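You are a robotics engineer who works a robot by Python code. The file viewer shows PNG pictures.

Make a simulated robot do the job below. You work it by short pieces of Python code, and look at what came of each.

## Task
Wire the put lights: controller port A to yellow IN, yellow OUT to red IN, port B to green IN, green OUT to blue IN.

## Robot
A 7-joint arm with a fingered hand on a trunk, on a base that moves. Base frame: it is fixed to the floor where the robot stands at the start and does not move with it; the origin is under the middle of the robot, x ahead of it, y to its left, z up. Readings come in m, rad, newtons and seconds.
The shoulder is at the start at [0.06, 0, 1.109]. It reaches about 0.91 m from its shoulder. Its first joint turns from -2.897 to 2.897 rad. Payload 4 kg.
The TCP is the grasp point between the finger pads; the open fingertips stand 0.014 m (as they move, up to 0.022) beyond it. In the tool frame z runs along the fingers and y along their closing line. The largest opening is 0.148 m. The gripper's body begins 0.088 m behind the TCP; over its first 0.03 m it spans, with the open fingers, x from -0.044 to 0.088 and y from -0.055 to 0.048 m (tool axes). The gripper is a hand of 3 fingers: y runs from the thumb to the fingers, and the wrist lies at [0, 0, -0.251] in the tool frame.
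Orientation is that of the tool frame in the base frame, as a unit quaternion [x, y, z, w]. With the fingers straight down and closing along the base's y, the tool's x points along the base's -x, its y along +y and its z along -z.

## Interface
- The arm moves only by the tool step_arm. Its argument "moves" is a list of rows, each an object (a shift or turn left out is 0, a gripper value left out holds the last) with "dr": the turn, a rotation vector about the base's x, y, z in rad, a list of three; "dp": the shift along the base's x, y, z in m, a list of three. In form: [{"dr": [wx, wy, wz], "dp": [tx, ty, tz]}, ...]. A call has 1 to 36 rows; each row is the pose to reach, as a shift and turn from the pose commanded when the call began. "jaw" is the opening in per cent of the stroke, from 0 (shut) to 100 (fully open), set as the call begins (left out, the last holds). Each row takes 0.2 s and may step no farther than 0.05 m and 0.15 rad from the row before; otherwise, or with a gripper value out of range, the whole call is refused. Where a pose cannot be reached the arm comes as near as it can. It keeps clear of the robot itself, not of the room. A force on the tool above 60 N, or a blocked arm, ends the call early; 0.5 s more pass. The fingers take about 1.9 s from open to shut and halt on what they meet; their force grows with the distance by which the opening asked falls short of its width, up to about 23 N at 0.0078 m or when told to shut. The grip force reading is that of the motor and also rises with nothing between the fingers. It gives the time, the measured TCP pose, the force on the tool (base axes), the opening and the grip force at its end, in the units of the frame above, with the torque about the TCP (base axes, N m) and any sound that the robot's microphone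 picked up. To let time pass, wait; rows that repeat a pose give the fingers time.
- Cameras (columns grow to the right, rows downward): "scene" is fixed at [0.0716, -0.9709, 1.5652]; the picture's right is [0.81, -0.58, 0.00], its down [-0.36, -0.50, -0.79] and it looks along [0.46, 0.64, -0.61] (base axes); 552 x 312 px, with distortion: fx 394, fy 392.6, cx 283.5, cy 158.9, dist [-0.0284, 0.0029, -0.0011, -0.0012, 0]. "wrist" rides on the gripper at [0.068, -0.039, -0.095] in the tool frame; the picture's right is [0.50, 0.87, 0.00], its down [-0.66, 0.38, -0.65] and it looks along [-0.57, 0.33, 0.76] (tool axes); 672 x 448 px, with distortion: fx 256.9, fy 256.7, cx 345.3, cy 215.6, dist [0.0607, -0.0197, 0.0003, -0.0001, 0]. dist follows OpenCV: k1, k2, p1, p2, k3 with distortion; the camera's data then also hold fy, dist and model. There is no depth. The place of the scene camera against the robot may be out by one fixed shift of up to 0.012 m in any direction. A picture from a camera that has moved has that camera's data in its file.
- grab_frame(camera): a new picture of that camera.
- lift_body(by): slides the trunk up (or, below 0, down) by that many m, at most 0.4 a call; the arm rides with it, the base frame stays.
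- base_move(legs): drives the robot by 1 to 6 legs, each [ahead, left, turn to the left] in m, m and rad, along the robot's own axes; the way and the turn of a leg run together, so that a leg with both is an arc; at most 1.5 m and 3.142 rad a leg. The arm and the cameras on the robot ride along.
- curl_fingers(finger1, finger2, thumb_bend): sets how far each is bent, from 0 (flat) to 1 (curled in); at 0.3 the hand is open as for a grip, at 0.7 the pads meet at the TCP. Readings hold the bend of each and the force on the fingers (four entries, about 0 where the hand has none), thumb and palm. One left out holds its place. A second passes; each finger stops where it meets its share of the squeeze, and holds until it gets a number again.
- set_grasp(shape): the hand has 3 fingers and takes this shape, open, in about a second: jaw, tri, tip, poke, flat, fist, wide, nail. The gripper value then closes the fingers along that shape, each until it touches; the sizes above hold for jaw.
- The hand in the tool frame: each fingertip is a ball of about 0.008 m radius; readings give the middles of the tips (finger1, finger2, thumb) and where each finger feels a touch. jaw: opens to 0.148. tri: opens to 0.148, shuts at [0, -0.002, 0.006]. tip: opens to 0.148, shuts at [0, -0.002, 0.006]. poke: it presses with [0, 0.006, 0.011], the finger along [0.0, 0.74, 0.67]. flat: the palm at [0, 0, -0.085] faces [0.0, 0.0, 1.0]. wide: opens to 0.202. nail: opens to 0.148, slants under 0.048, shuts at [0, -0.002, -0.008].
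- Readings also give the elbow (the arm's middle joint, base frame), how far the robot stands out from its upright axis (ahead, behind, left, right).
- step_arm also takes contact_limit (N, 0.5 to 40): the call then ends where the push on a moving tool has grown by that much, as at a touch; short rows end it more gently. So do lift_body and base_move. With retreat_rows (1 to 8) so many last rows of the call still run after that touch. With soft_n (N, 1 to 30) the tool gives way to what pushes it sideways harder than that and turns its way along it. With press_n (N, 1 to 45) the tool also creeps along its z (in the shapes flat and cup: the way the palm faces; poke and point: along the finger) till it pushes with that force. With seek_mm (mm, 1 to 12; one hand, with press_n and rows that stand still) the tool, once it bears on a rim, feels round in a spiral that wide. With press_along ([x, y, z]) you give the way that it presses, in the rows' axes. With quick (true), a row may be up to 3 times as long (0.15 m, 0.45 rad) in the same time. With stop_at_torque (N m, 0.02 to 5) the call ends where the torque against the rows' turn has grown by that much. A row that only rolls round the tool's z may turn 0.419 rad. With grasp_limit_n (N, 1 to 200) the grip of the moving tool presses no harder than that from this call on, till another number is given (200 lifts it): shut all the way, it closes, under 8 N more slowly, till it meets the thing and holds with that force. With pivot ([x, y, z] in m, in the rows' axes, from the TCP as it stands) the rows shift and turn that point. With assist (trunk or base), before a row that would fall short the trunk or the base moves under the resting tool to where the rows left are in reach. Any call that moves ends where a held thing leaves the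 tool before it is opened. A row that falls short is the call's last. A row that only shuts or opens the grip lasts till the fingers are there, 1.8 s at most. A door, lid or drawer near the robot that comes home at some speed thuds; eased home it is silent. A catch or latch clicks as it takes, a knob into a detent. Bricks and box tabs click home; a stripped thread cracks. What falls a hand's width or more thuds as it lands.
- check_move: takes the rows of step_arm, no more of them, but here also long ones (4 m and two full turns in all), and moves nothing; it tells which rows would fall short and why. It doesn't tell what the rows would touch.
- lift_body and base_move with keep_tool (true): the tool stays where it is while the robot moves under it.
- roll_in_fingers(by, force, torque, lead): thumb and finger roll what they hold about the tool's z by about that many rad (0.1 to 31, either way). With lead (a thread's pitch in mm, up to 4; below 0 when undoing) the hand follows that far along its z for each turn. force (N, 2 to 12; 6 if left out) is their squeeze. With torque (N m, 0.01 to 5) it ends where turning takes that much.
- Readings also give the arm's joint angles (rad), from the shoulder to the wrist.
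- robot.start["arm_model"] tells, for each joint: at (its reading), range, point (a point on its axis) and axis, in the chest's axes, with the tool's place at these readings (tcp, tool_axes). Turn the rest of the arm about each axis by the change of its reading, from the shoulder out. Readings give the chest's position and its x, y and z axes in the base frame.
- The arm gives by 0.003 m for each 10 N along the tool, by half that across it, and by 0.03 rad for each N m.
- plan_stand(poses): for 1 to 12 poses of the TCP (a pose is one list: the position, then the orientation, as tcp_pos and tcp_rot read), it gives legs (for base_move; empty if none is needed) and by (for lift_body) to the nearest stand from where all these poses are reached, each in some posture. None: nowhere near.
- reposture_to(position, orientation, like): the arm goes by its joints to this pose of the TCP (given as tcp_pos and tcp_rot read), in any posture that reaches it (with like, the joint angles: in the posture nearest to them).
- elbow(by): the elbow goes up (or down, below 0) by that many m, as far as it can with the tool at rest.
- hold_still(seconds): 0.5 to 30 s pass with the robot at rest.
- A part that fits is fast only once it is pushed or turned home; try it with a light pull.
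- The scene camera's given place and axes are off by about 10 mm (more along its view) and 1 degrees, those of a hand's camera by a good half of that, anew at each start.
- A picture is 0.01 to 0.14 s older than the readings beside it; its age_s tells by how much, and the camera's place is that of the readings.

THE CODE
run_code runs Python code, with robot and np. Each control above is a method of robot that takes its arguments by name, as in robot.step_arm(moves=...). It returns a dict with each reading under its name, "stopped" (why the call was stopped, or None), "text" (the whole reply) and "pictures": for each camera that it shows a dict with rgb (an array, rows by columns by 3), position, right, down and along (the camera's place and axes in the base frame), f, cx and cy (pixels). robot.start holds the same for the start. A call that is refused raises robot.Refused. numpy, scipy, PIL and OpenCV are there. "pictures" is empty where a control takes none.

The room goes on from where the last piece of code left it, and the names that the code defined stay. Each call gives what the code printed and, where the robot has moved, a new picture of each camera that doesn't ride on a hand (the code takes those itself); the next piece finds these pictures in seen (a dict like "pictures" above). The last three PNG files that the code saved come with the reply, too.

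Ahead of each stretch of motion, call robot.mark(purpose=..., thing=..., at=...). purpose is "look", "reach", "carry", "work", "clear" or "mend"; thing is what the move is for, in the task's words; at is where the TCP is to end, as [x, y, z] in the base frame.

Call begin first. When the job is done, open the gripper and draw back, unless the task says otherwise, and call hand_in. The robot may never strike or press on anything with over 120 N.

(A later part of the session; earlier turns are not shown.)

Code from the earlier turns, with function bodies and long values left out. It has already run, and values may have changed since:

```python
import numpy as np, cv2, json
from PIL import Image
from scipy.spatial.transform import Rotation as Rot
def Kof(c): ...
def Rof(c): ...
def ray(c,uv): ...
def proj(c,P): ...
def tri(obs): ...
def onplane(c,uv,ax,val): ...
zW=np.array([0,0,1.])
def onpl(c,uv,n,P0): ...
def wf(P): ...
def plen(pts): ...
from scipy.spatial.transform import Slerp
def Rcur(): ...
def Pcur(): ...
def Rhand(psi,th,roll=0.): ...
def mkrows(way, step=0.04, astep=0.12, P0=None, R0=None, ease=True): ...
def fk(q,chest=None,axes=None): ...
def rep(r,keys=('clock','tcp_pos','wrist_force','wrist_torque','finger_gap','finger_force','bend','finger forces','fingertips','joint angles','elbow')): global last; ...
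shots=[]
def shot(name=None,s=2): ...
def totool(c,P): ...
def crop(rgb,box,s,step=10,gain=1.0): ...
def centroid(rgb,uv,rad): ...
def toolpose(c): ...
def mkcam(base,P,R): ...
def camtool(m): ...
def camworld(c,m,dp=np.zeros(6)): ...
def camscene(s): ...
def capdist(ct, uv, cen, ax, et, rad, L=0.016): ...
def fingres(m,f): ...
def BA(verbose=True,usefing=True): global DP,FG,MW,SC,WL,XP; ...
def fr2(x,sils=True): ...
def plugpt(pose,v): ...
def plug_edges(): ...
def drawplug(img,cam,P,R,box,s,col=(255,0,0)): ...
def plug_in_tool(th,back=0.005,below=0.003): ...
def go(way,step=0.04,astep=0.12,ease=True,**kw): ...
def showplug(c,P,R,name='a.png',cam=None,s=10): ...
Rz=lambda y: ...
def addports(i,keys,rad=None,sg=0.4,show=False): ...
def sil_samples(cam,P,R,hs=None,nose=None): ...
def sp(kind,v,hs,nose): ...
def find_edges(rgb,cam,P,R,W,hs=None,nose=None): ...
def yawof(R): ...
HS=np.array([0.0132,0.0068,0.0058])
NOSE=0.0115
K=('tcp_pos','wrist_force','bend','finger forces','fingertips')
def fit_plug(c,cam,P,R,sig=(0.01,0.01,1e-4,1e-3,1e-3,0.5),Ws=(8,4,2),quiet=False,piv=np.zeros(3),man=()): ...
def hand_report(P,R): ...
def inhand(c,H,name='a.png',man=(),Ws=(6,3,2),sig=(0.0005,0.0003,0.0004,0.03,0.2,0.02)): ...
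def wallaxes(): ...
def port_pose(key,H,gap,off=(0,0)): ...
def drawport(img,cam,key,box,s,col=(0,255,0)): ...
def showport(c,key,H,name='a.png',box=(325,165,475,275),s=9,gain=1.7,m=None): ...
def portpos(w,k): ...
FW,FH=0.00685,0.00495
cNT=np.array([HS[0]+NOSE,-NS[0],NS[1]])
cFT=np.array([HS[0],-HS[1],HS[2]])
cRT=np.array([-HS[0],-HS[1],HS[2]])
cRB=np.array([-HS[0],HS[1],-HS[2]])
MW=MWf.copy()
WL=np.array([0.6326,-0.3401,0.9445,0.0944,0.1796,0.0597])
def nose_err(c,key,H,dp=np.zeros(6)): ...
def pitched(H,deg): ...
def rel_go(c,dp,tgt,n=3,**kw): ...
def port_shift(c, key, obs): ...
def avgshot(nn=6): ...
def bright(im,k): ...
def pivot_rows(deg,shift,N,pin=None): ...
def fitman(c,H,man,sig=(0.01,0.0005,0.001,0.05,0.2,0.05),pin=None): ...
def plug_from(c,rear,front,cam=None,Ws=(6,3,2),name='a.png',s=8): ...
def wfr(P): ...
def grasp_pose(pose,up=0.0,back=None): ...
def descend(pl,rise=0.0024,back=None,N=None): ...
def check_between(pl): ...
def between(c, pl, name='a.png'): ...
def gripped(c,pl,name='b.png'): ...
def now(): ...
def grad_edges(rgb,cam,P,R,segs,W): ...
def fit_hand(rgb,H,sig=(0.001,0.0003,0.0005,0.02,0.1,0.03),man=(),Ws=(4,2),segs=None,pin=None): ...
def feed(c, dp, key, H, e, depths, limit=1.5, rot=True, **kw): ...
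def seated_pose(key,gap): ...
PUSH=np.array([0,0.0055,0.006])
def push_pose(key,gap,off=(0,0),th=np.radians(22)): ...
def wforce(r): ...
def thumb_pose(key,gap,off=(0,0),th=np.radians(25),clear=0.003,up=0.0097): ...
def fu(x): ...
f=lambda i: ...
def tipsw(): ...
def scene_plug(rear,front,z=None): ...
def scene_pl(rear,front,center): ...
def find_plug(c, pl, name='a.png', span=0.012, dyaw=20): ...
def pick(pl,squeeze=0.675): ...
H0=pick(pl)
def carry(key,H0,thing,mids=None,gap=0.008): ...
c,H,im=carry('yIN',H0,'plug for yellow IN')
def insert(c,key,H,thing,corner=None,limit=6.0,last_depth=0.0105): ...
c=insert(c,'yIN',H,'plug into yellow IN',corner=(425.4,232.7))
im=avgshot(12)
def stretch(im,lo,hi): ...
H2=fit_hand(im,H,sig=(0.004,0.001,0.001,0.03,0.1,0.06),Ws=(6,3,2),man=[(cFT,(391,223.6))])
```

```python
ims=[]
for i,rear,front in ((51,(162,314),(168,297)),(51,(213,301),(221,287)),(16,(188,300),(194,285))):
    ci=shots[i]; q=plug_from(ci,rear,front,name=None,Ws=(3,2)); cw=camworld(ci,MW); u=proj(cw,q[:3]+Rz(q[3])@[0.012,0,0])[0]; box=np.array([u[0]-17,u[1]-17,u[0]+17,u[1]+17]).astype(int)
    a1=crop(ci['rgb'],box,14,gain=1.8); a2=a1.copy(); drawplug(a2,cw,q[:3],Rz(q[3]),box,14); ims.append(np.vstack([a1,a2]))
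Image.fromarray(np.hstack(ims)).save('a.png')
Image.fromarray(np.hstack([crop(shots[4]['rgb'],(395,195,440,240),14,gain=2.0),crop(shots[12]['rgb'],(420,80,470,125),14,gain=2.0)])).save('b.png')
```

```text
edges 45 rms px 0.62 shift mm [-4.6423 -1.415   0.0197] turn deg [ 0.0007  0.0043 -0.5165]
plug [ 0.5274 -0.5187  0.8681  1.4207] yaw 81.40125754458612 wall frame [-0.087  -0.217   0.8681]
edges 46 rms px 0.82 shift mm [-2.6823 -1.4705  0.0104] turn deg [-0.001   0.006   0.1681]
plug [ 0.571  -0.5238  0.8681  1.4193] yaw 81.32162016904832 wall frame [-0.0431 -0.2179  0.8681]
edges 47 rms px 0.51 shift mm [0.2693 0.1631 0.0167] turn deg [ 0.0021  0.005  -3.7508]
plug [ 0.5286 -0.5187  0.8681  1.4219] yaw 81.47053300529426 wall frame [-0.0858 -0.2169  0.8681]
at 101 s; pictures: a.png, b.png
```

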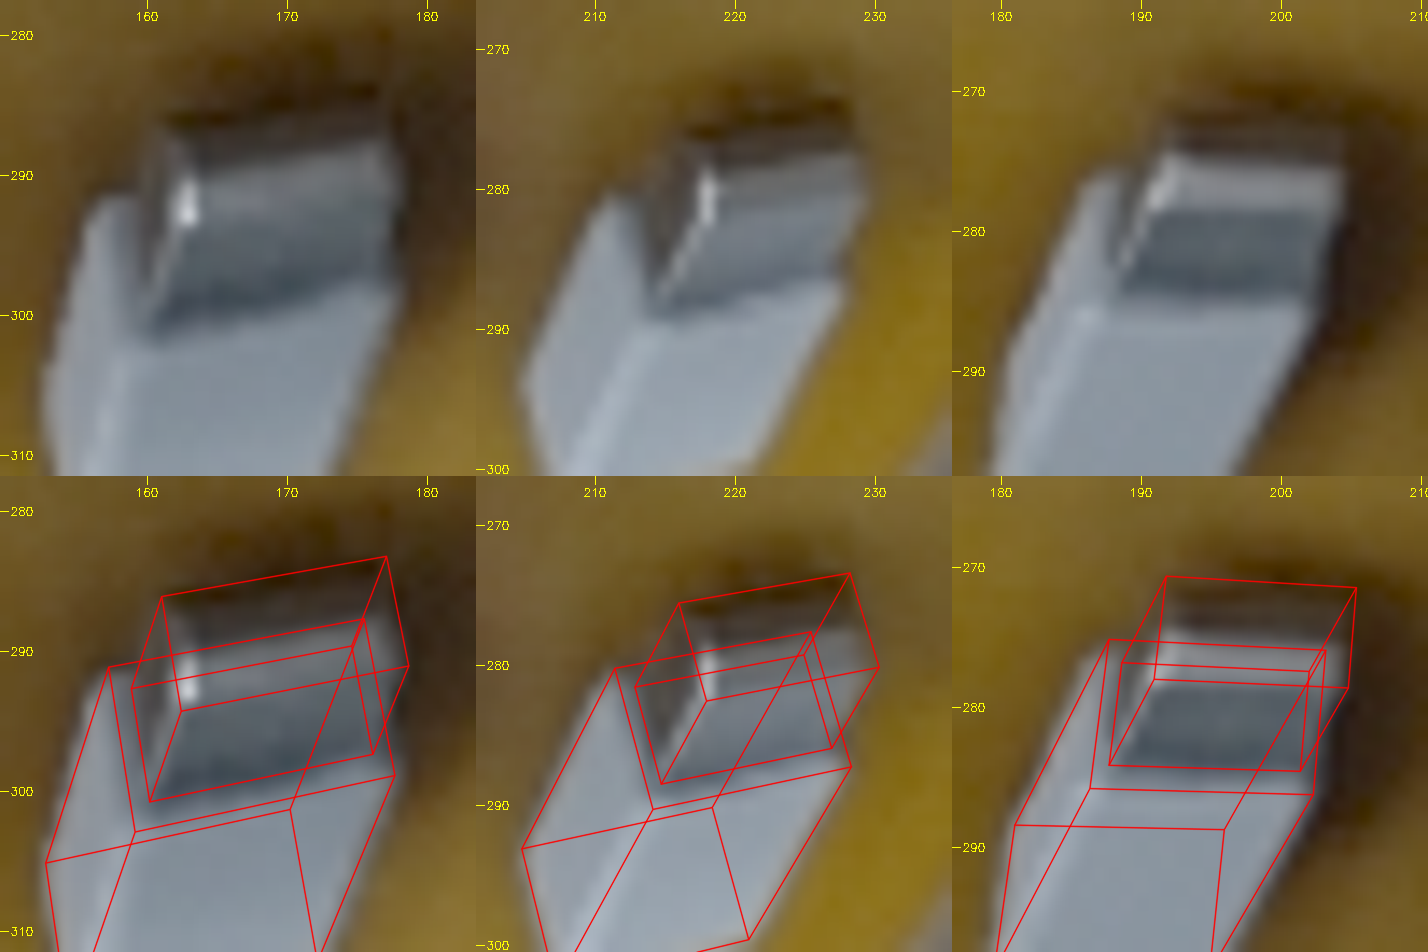

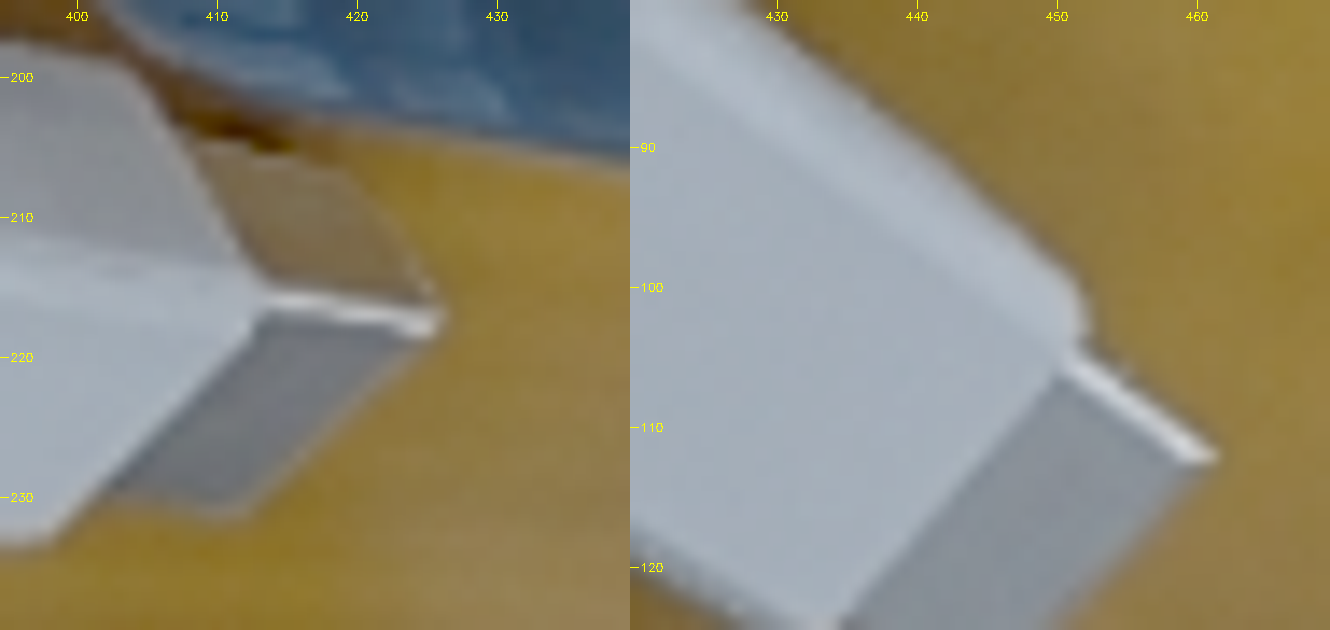

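```python
print(FW,FH,cNT,cFT,cRT,cRB)
showport(c,'yIN',None,box=(365,195,435,255),s=16)
```

```text
0.00685 0.00495 [ 0.0247 -0.0059  0.004 ] [ 0.0132 -0.0068  0.0058] [-0.0132 -0.0068  0.0058] [-0.0132  0.0068 -0.0058]
at 101 s; pictures: a.png
```

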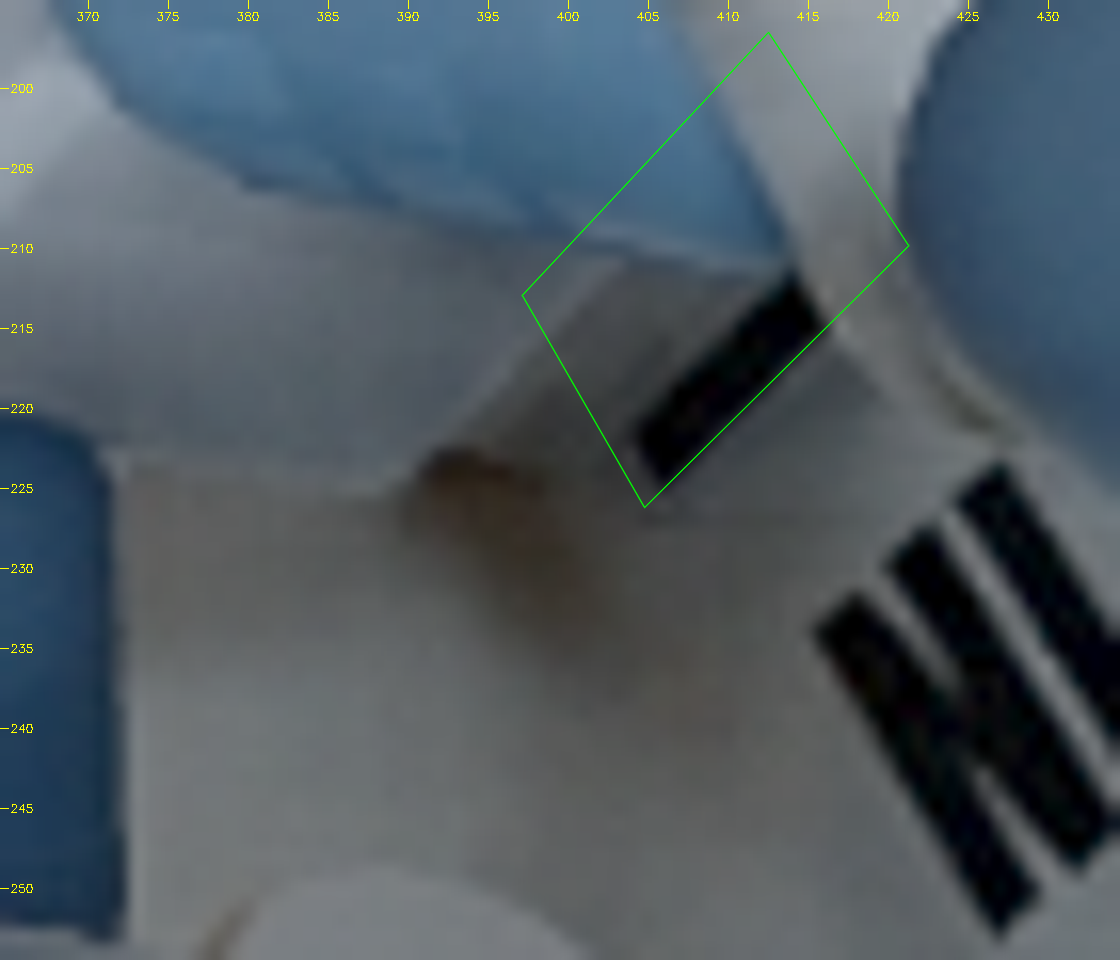

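```python
n,t=wallaxes()
robot.mark(purpose='mend',thing='plug into yellow IN',at=(Pcur()-n*0.004+t*0.0017+zW*0.0013).tolist())
rows=[{'dp':(-n*0.003).tolist()},{'dp':(-n*0.0035+t*0.0017+zW*0.0013).tolist()}]
r=rep(robot.step_arm(moves=rows),K); wforce(r)
c=shot(); im=avgshot(6)
c2=dict(c); c2['rgb']=im.astype(np.uint8)
H3=fit_hand(im,H,sig=(0.002,0.0004,0.0008,0.02,0.1,0.03),Ws=(4,2)); e=nose_err(c,'yIN',H3)
showport(c2,'yIN',None,name='b.png',box=(365,195,435,255),s=16)
showport(c2,'yIN',H3,name='a.png',box=(340,175,470,265),s=10)
```

```text
stopped: None
  tcp_pos [0.6103, -0.1274, 0.9512]
  wrist_force [0.2, -0.7, 0.0]
  bend [0.66, 0.68, 1.0]
  finger forces [8.2, 8.3, 0.0, 0.1, 0.1, 0.0]
  fingertips [[0.0143, 0.0052, 0.0058], [-0.0119, 0.0045, 0.0053], [-0.0004, 0.0288, -0.0377]]
  > touch: [[0.0082, 0.0049, 0.0056], [-0.0068, 0.0034, 0.0055], -]
  > joints allow a turn about the tool's z of: [2.618, -3.665]
  wrist(wall frame) [-0.1129  0.1776  1.1848] elbow [-0.3885  0.0905  1.3346]
  force n,t,z [ 0.3 -0.7  0. ]
shot 57
frame diff 0.9627444727891157
res [-0.3  0.3  0.8  1.3  1.   0.5 -1.9 -0.3 -0.1 -0.3 -0.4  0.  -0.1 -0.1  0.   0.1  0.4 -0.   0.   0.3 -0.4 -0.1  0.5  0.7  0.3]
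in hand: centre [-0.0004  0.0111  0.0112] pinch in plug [-0.0056 -0.      0.0035] roll,pitch,yaw deg [-0.0236 -4.4591 -4.0412]
nose corner px [406.3785 227.2986]
nose - port (n,t,z) mm [-2.486  -1.6265  2.1949]  plug roll,pitch,yaw deg [-0.1172 -1.683  -4.0209]
at 101 s; pictures: scene, b.png, a.png
```

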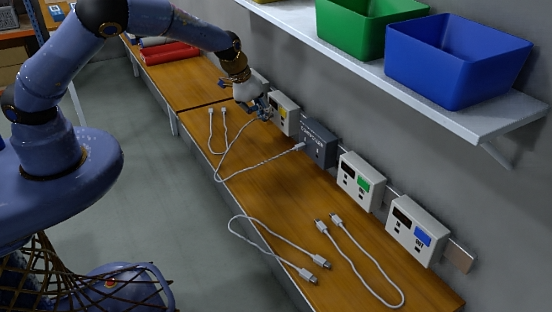

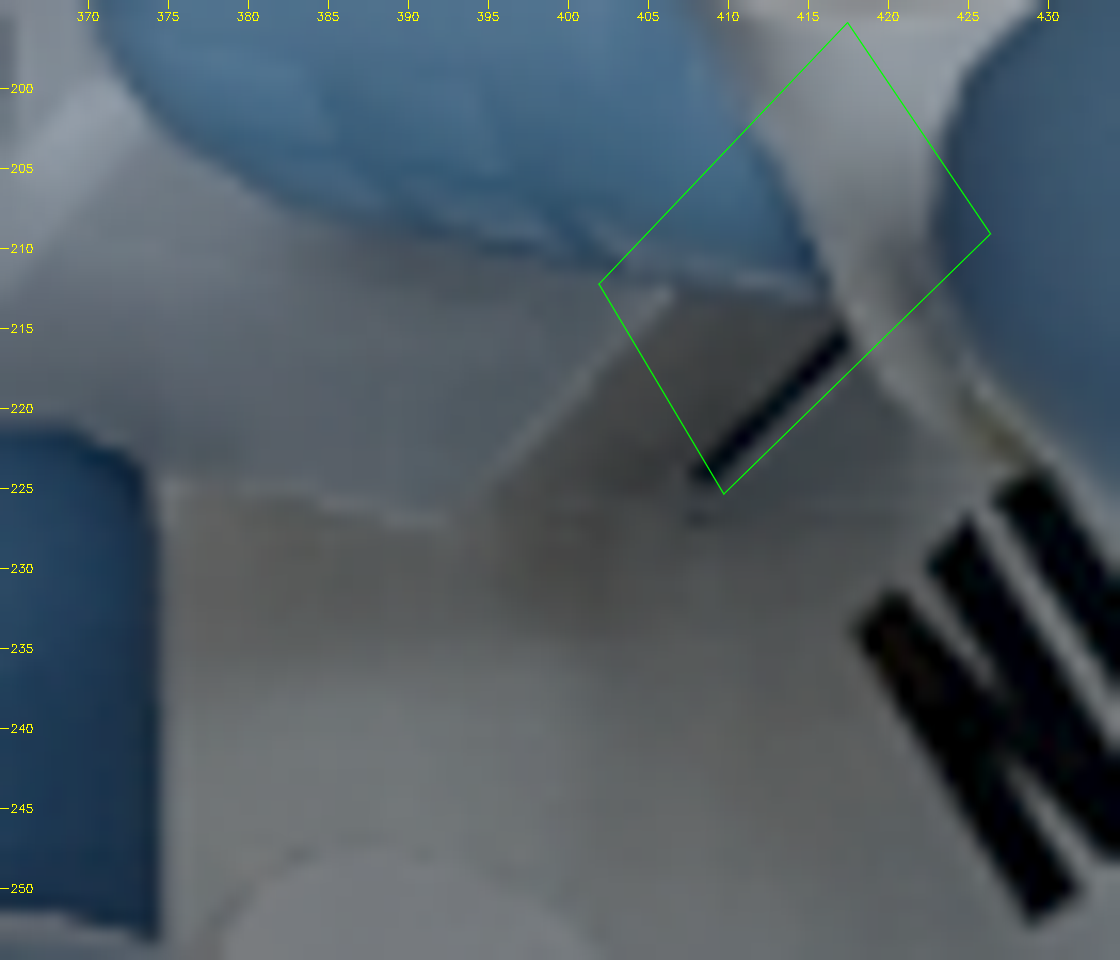

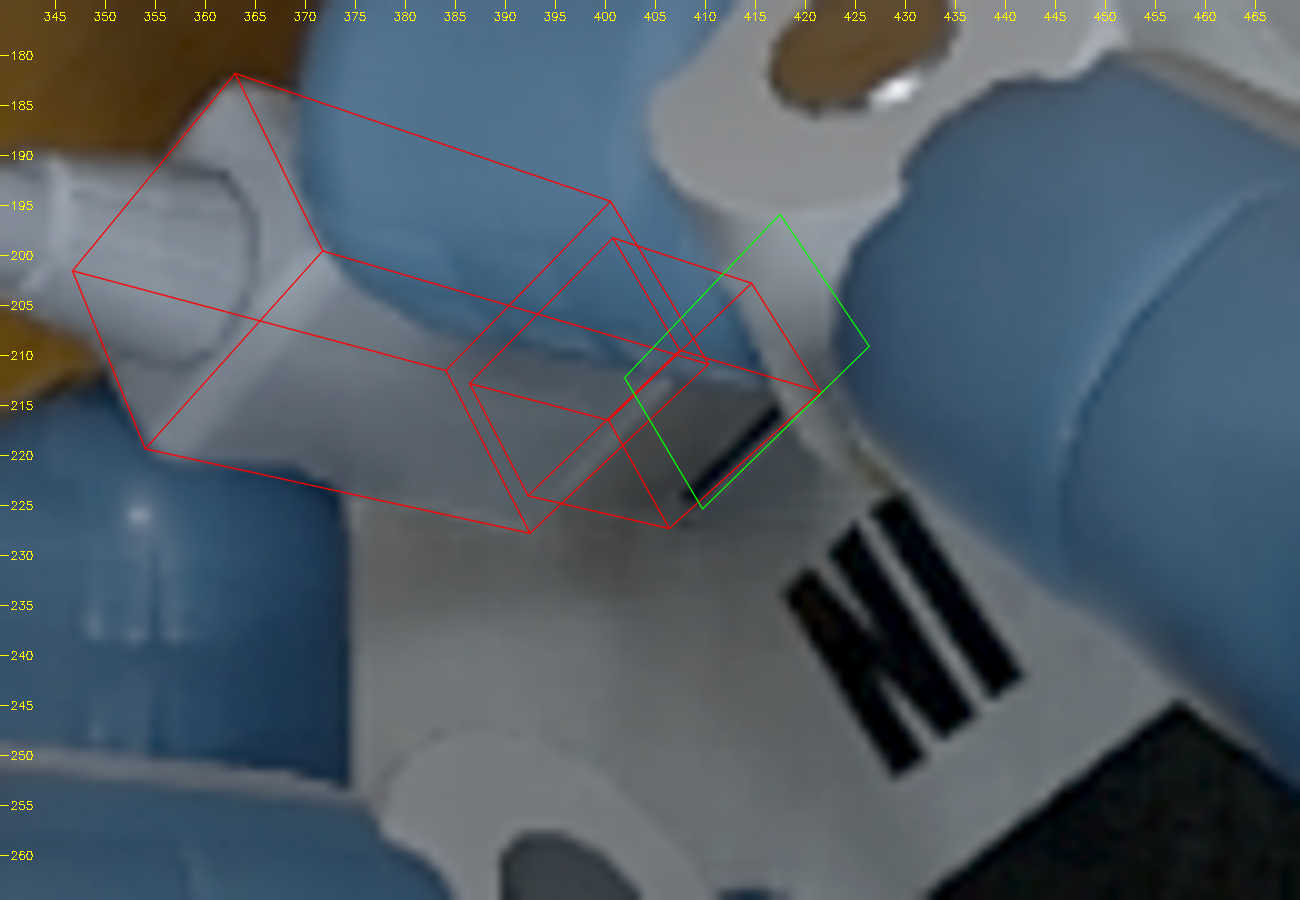

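```python
im=avgshot(12)
g=stretch(im,25,75)
Image.fromarray(crop(g,np.array((385,205,425,240)),28,step=5)).save('a.png')
np.set_printoptions(linewidth=250)
print(np.arange(396,420)); 
for v in range(212,232): print(v,np.round(im[v,396:420].mean(1)).astype(int))
```

```text
frame diff 2.1835893211451247
[396 397 398 399 400 401 402 403 404 405 406 407 408 409 410 411 412 413 414 415 416 417 418 419]
212 [38 39 40 40 40 40 40 36 38 36 40 33 37 39 41 50 52 47 42 32 26 62 56 54]
213 [39 42 40 40 39 40 40 43 47 49 56 32 27 28 29 30 30 33 40 36 27 53 60 56]
214 [45 44 39 40 40 40 41 45 48 52 37 28 29 28 26 26 27 27 25 24 23 34 70 61]
215 [45 44 44 40 40 41 42 46 48 38 30 28 28 26 25 25 26 25 24 26 23 13 49 63]
216 [45 45 45 42 41 43 44 48 38 29 29 28 26 25 25 24 25 24 26 23  7  2 33 65]
217 [44 44 44 44 42 44 48 35 29 28 28 27 25 24 24 23 23 25 22  8  1 14 31 49]
218 [42 42 41 45 45 52 35 27 28 27 26 25 25 24 24 23 24 23  8  1 15 36 27 35]
219 [42 42 43 45 50 45 30 28 27 26 26 25 23 22 21 24 24  8  2 17 38 29 26 28]
220 [43 43 44 49 44 32 28 28 26 26 25 23 21 19 20 19  8  2 16 34 30 28 29 28]
221 [43 44 51 44 32 28 27 27 26 25 24 23 21 20 17  5  2 16 29 29 27 28 28 28]
222 [44 51 45 33 30 28 27 24 24 25 23 21 21 18  5  1 15 30 27 27 27 27 28 29]
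223 [49 46 33 30 29 27 25 24 22 20 20 20 19  5  2 16 33 27 26 27 28 27 28 29]
224 [43 36 32 29 28 26 23 22 21 19 21 24  6  2 14 28 26 26 26 28 28 28 29 30]
225 [33 33 31 29 29 27 24 22 21 21 23 25 16 15 25 23 25 26 25 27 28 29 30 31]
226 [33 32 30 30 32 31 27 26 27 26 26 25 24 26 23 24 25 25 27 29 31 32 32 33]
227 [34 32 31 27 28 26 26 27 30 30 28 25 17 22 24 25 26 27 27 27 29 29 30 30]
228 [36 34 32 30 31 28 26 28 30 31 30 28 29 29 28 28 29 29 29 31 32 32 32 33]
229 [36 34 30 28 29 28 27 29 32 31 31 30 31 32 30 31 31 30 31 33 34 34 34 35]
230 [35 33 30 29 29 29 29 31 32 32 32 32 35 35 34 33 34 33 33 34 35 34 35 36]
231 [35 33 32 30 30 30 30 32 33 34 34 35 37 37 35 34 34 34 34 35 35 35 37 39]
at 101 s; pictures: a.png
```

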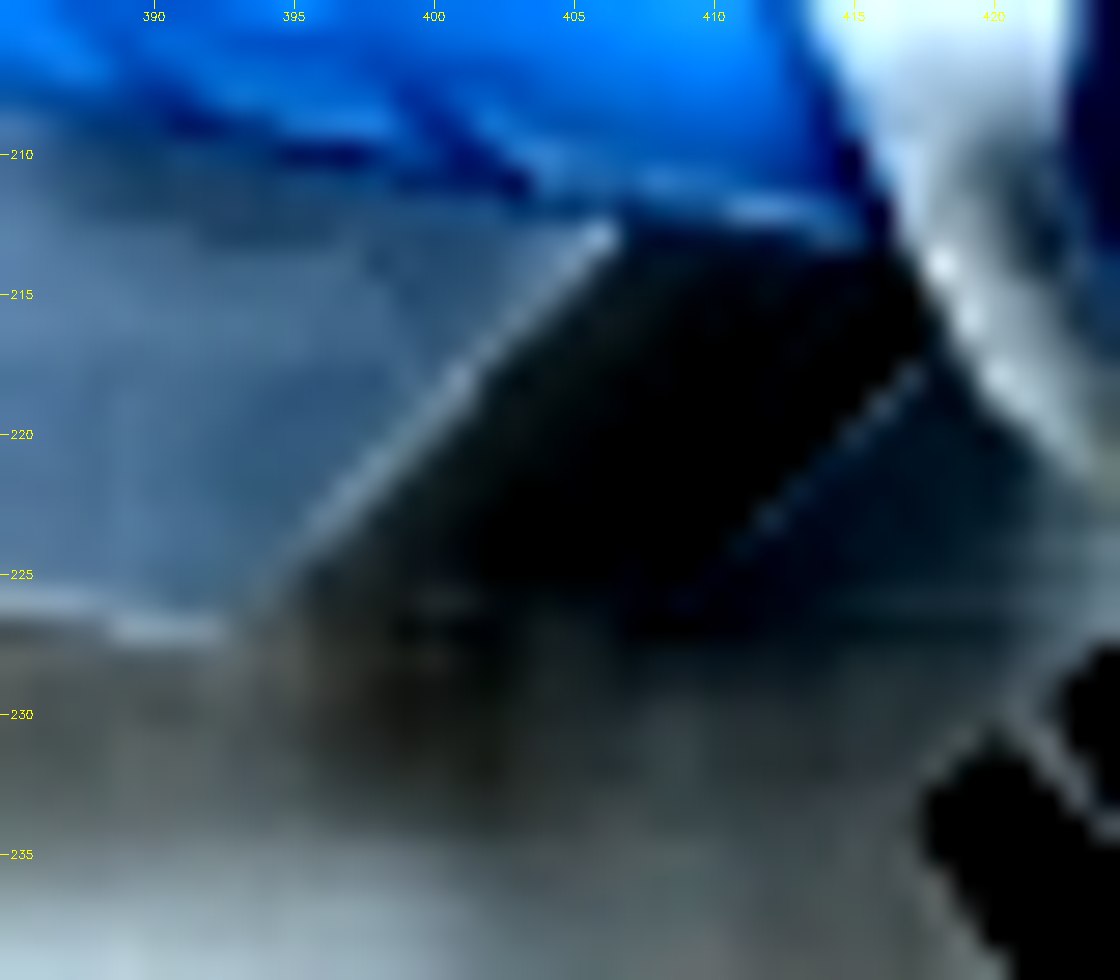

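```python
g=stretch(im,5,45)
A=crop(g,np.array((385,205,425,240)),16,step=5)
g0=stretch(shots[56]['rgb'].astype(float),5,45)
B=crop(g0,np.array((385,205,425,240)),16,step=5)
Image.fromarray(np.hstack([B,A])).save('a.png')
cw=camworld(shots[57],MW)
for nm,d in (('n',n),('t',t),('z',zW)):
    p=portpos(WL,('yIN',-FW,FH)); print(nm,proj(cw,p+d*0.001)[0]-proj(cw,p)[0])
```

```text
n [1.1968 0.1564]
t [ 1.1508 -1.125 ]
z [0.825 1.386]
at 101 s; pictures: a.png
```

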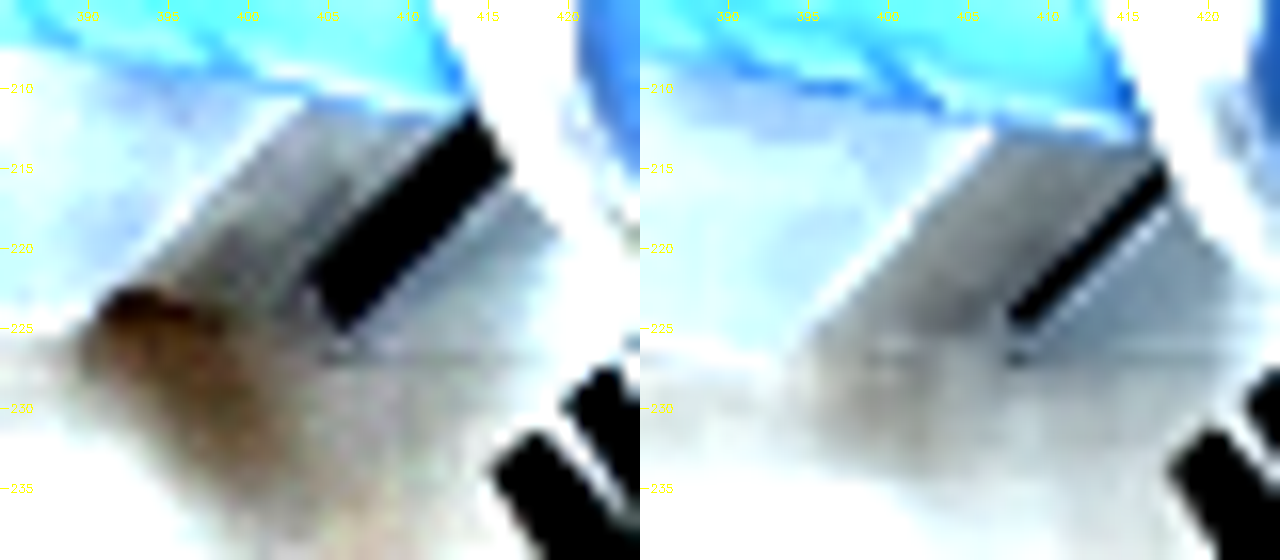

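```python
def look(name='a.png',box=(385,205,425,240),lo=5,hi=50,nn=8,s=16):
    c=shot(); im=avgshot(nn); c['avg']=im
    A=crop(stretch(im,lo,hi),np.array(box),s,step=5)
    B=crop(im,np.array(box),s,step=5,gain=1.7)
    Image.fromarray(np.hstack([A,B])).save(name); return c
P,R=toolpose(c); v=-(R@(H3[0]+H3[1]@np.array([HS[0]+NOSE,0,0])))
w=np.radians(3.0)*zW; base=Rot.from_rotvec(w).apply(v)-v
r=rep(robot.step_arm(moves=[{'dp':(base+t*0.0013-zW*0.0003).tolist(),'dr':w.tolist()}]),K); wforce(r)
c=look()
H4=fit_hand(c['avg'],H3,sig=(0.002,0.0004,0.0008,0.02,0.1,0.03),Ws=(4,2)); e=nose_err(c,'yIN',H4)
```

```text
stopped: None
  tcp_pos [0.6101, -0.1277, 0.9516]
  wrist_force [-0.2, 0.5, -0.3]
  bend [0.66, 0.68, 1.0]
  finger forces [8.0, 8.1, 0.0, 0.0, 0.0, 0.1]
  fingertips [[0.0143, 0.0052, 0.0058], [-0.0119, 0.0045, 0.0053], [-0.0004, 0.0288, -0.0377]]
  > touch: [[0.0081, 0.0052, 0.0063], [-0.0071, 0.0043, 0.0061], -]
  > joints allow a turn about the tool's z of: [2.793, -3.665]
  wrist(wall frame) [-0.1131  0.172   1.1856] elbow [-0.3904  0.0843  1.3316]
  force n,t,z [-0.2  0.5 -0.3]
shot 58
frame diff 1.320980149872449
res [-0.4  0.4  0.7  1.4  1.1  0.5 -1.9 -0.2 -0.4  0.  -0.2 -0.  -0.1 -0.  -0.   0.1  0.3  0.   0.   0.3 -0.4 -0.2  0.6  0.7  0.4]
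in hand: centre [-0.0006  0.0112  0.0115] pinch in plug [-0.0058  0.0001  0.0037] roll,pitch,yaw deg [-0.2467 -4.435  -4.7713]
nose corner px [405.7215 227.6663]
nose - port (n,t,z) mm [-1.9209 -0.3819  2.7412]  plug roll,pitch,yaw deg [-0.4115 -1.5949 -1.7365]
at 102 s; pictures: scene, a.png
```

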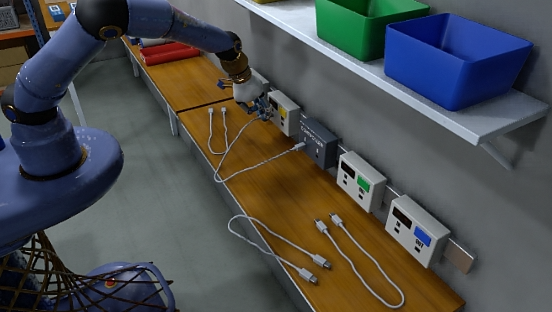

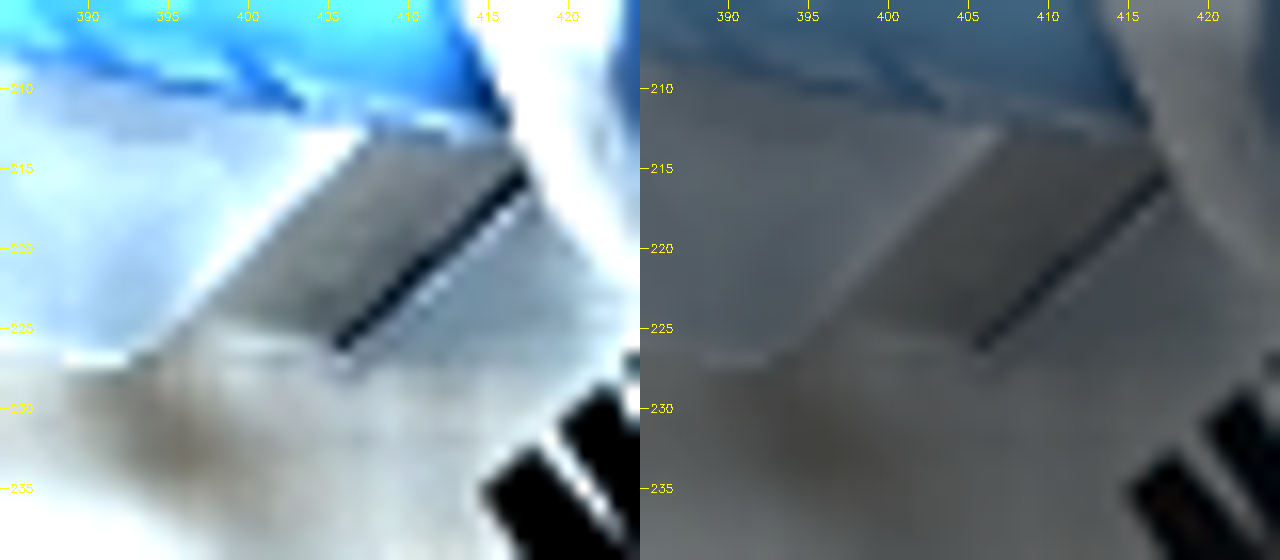

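```python
robot.mark(purpose='work',thing='plug into yellow IN',at=(Pcur()+n*0.008).tolist())
rows=[{'dp':(n*d-zW*0.0007+t*0.0001).tolist()} for d in (0.0008,0.0025,0.0045)]
r=rep(robot.step_arm(moves=rows,contact_limit=4.0),K); wforce(r)
c=look()
```

```text
stopped: None
  tcp_pos [0.6134, -0.1276, 0.951]
  wrist_force [-3.5, -0.3, 0.1]
  bend [0.66, 0.68, 1.0]
  finger forces [7.9, 8.2, 0.1, 0.1, 0.1, 0.0]
  fingertips [[0.0143, 0.0052, 0.0058], [-0.0119, 0.0028, 0.0041], [-0.0004, 0.0288, -0.0377]]
  > touch: [[0.0083, 0.0033, 0.0062], [-0.0067, 0.0035, 0.0053], -]
  > joints allow a turn about the tool's z of: [2.793, -3.665]
  wrist(wall frame) [-0.1096  0.1725  1.1844] elbow [-0.3876  0.0841  1.3288]
  force n,t,z [-3.5 -0.6  0.1]
shot 59
frame diff 0.9495320914824263
at 103 s; pictures: scene, a.png
```

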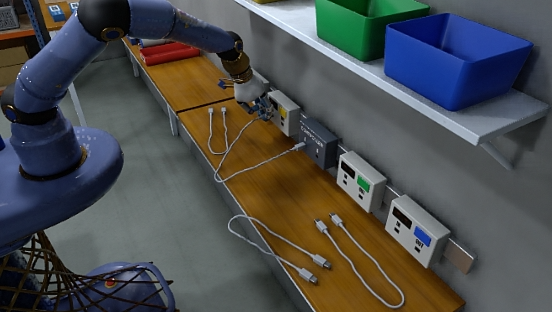

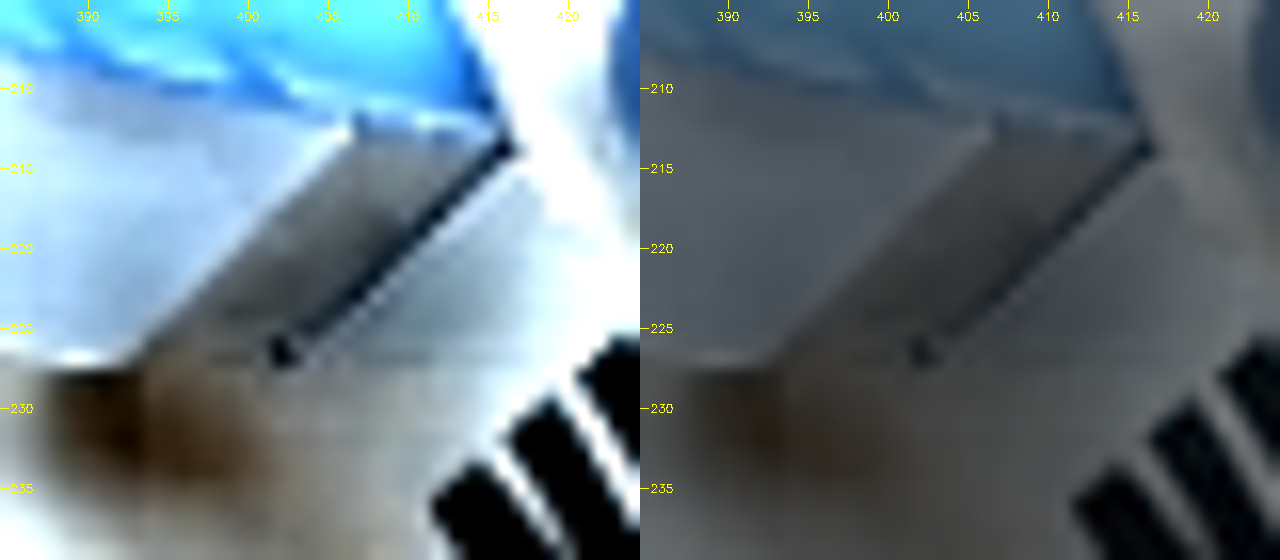

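```python
rows=[{'dp':(n*d).tolist()} for d in (0.002,0.004,0.0055)]
r=rep(robot.step_arm(moves=rows,contact_limit=3.5),K); wforce(r)
c=look(box=(375,205,415,240)); tipsw()
```

```text
stopped: stopped in row 3: the force on the tool changed by as much as was asked; the commanded pose now lies on the row's line, as far along as the tool got
  tcp_pos [0.6175, -0.1276, 0.9515]
  wrist_force [-0.9, 0.7, 0.0]
  bend [0.67, 0.69, 1.0]
  finger forces [8.2, 8.1, 0.0, 0.0, 0.1, 0.0]
  fingertips [[0.0141, 0.0042, 0.006], [-0.0119, 0.0028, 0.0041], [-0.0004, 0.0288, -0.0377]]
  > touch: [[0.0081, 0.0039, 0.0056], [-0.0073, 0.0032, 0.0047], -]
  > joints allow a turn about the tool's z of: [2.793, -3.665]
  > stopped in row 3: the force on the tool changed by as much as was asked; the commanded pose now lies on the row's line, as far along as the tool got
  wrist(wall frame) [-0.1057  0.1727  1.1845] elbow [-0.3849  0.0841  1.3265]
  force n,t,z [-1.   0.6  0. ]
shot 60
frame diff 0.8113307823129252
tips mid [-0.0298  0.1821  0.0045]
at 104 s; pictures: scene, a.png
```

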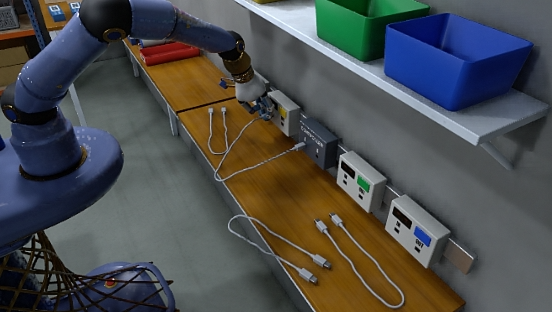

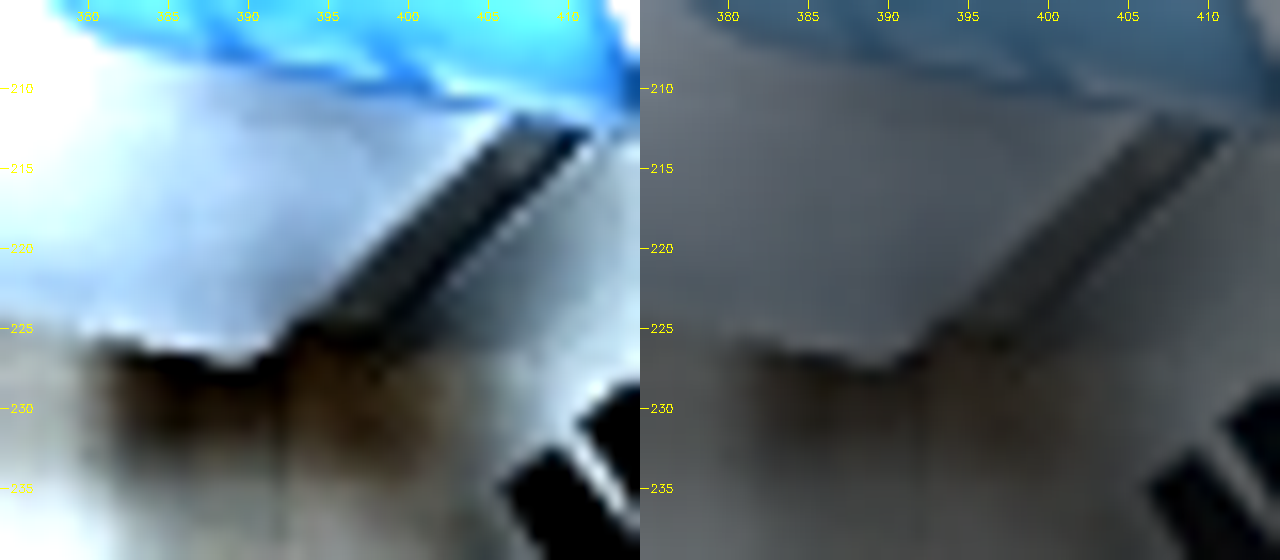

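```python
Pp,Rp=push_pose('yIN',0.0058,(-0.0005,0.0004),th=np.radians(33))
robot.mark(purpose='work',thing='push plug home in yellow IN',at=(Pp+n*0.009).tolist())
r=rep(robot.curl_fingers(finger1=0.62,finger2=0.62),K)
r=go([(Pp,Rp)],step=0.008,ease=False); wforce(r)
c=shot(); showport(c,'yIN',None,box=(320,150,480,280),s=7)
Ps,Rs=seated_pose('yIN',0.0058); showplug(c,Ps,Rs,name='b.png',s=7)
```

```text
stopped: None
  tcp_pos [0.6177, -0.1278, 0.9513]
  wrist_force [-0.9, 0.0, -0.5]
  bend [0.62, 0.62, 1.0]
  finger forces [0.0, 0.1, 0.0, 0.0, 0.0, 0.0]
  fingertips [[0.0207, 0.0115, 0.0061], [-0.0199, 0.0106, 0.0064], [0.0, 0.0287, -0.0388]]
  > mean force: [-0.35, 0.29, -0.19]
  wrist(wall frame) [-0.1056  0.1727  1.1845] elbow [-0.3847  0.0841  1.3265]
stopped: None
  clock 106.4
  tcp_pos [0.6021, -0.1281, 0.9467]
  wrist_force [0.2, -0.8, 0.4]
  wrist_torque [-0.01, 0.0, -0.03]
  finger forces [0.1, 0.0, 0.1, 0.0, 0.0, 0.0]
  fingertips [[0.0207, 0.0115, 0.0061], [-0.0199, 0.0106, 0.0064], [0.0006, 0.0287, -0.0384]]
  joint angles [-2.224, -0.649, -2.332, 1.972, -1.307, 0.318, 0.935]
  > joints allow a turn about the tool's z of: [2.269, -4.014]
  wrist(wall frame) [-0.1667  0.1747  1.1571] elbow [-0.4107  0.1057  1.3611]
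  rows 2 off by mm [0.4056 0.3659 0.0926] deg [0.2452 0.0158 0.1471]
  force n,t,z [ 0.3 -0.8  0.4]
shot 61
at 106 s; pictures: scene, a.png, b.png
```

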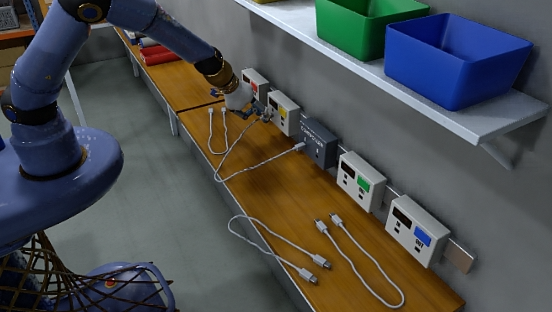

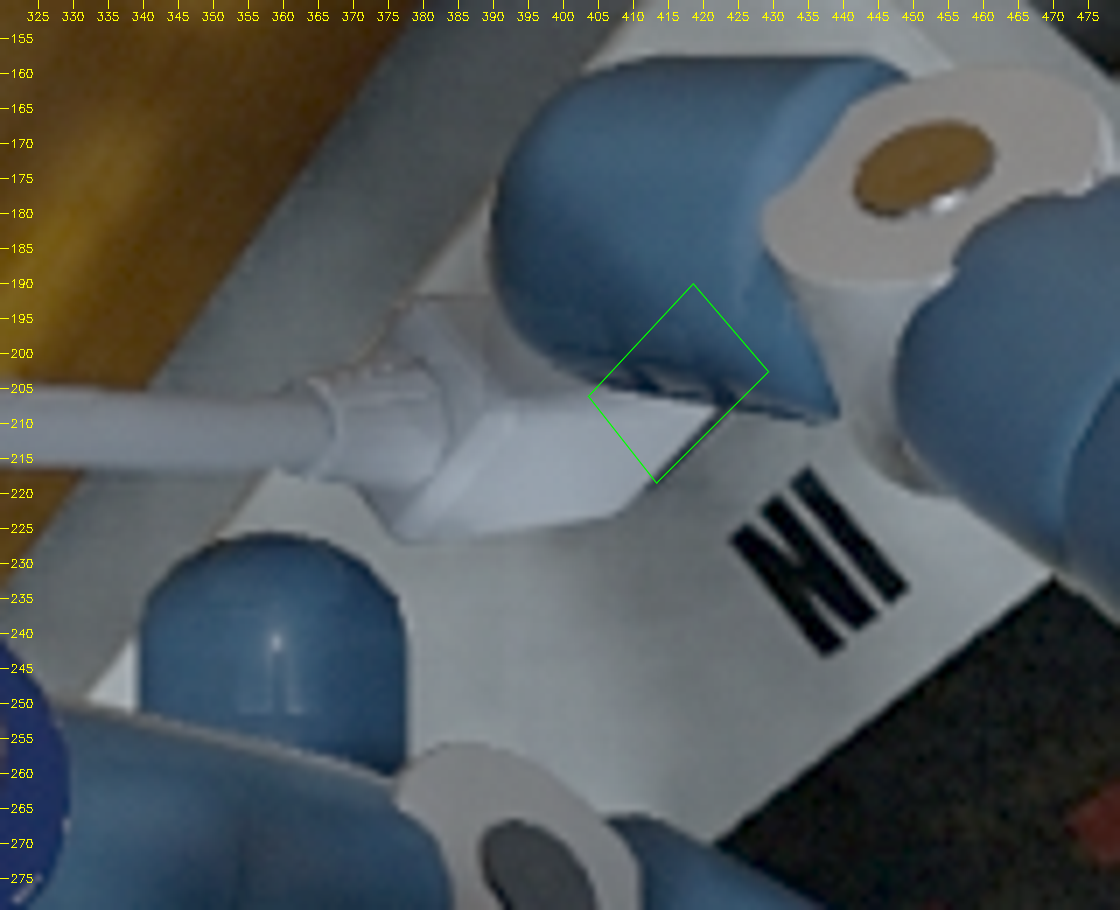

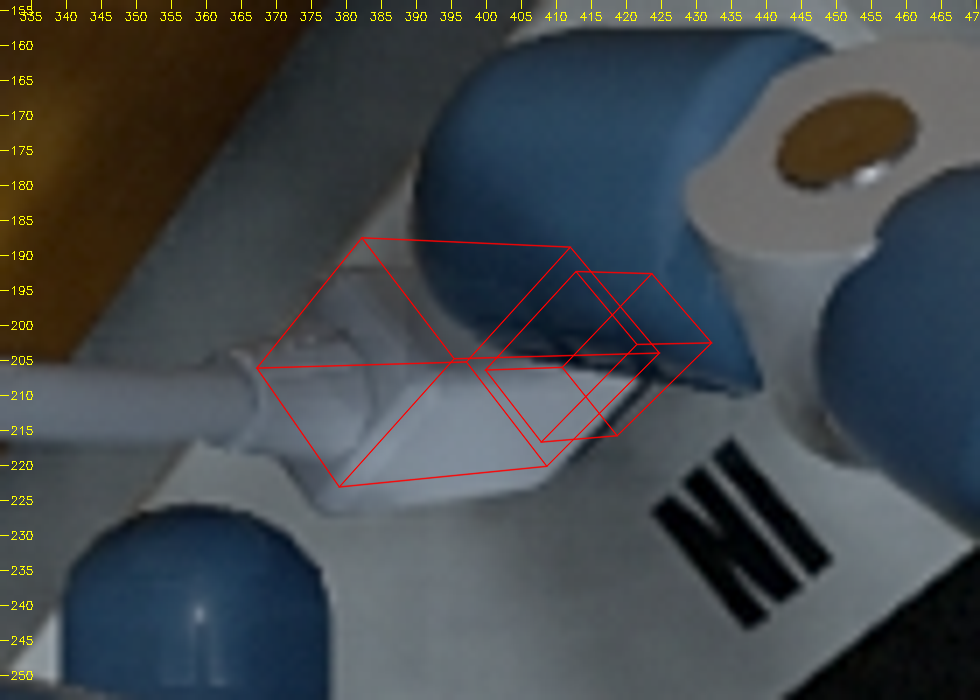

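```python
cw=camworld(c,MW)
Pq,Rq=fit_plug(c,cw,Ps,Rs,sig=(0.001,0.003,0.002,0.02,0.03,0.05),Ws=(6,3,2))
d=Pq-Ps; print('offset n,t,z',np.array([d@n,d@t,d[2]])*1000, np.degrees(Rot.from_matrix(Rs.T@Rq).as_rotvec()))
showplug(c,Pq,Rq,name='b.png',s=7)
Pt,Rt=toolpose(c); rear=Pq-Rq[:,0]*HS[0]; print('rear centre in tool',Rt.T@(rear-Pt),'PUSH',PUSH)
print(wfr(Pt),wfr(Pcur()),wfr(rear))
```

```text
too few edges 0
offset n,t,z [0. 0. 0.] [0. 0. 0.]
rear centre in tool [-0.0003  0.0123  0.0125] PUSH [0.     0.0055 0.006 ]
[-0.0493  0.1798  0.9487] [-0.0498  0.179   0.9467] [-0.0322  0.1796  0.945 ]
at 106 s; pictures: b.png
```

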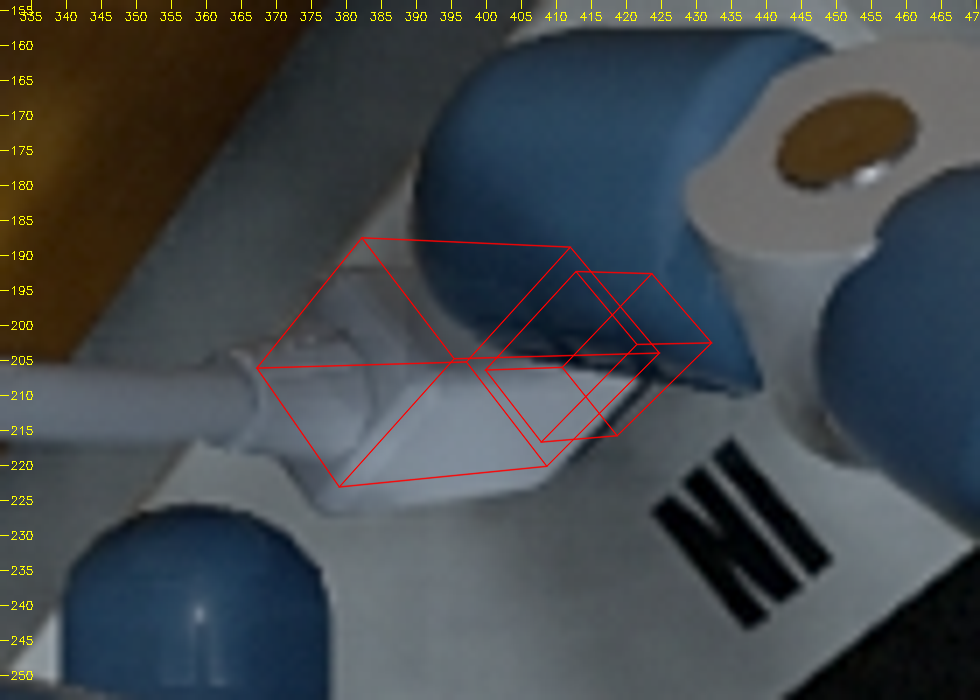

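```python
for i in range(36,53):
    s_=shots[i]; print(i,np.round(wfr(s_['P']),4),np.round(np.degrees(np.arccos(-s_['R'][2,2])),1))
```

```text
36 [-0.0346  0.0001  0.9478] 22.1
37 [-0.0319  0.0001  0.9475] 21.6
38 [-0.0316  0.0019  0.9474] 21.8
39 [-0.0275  0.0022  0.9482] 21.8
40 [-0.0246  0.0036  0.9482] 21.6
41 [-0.029  0.002  0.95 ] 22.0
42 [-0.0379 -0.0006  0.9621] 25.0
43 [-0.0318 -0.0021  0.9602] 24.9
44 [-0.0364 -0.0011  0.9625] 24.9
45 [-0.0324 -0.0013  0.9633] 24.7
46 [-0.0379 -0.0008  0.9673] 24.9
47 [-0.0473  0.0001  0.9493] 33.2
48 [-0.043  -0.0021  0.9473] 32.9
49 [-0.0378 -0.0022  0.9494] 32.9
50 [-0.0334 -0.0024  0.9487] 32.7
51 [-0.0442 -0.      0.948 ] 33.2
52 [-0.1465  0.0878  0.9026] 24.1
at 106 s; pictures: none, as the robot has not moved
```

```python
box=np.array((335,160,455,260))
Image.fromarray(np.hstack([crop(shots[47]['rgb'],box,5,gain=1.7),crop(shots[48]['rgb'],box,5,gain=1.7),crop(shots[61]['rgb'],box,5,gain=1.7)])).save('a.png')
```

```text
at 106 s; pictures: a.png
```

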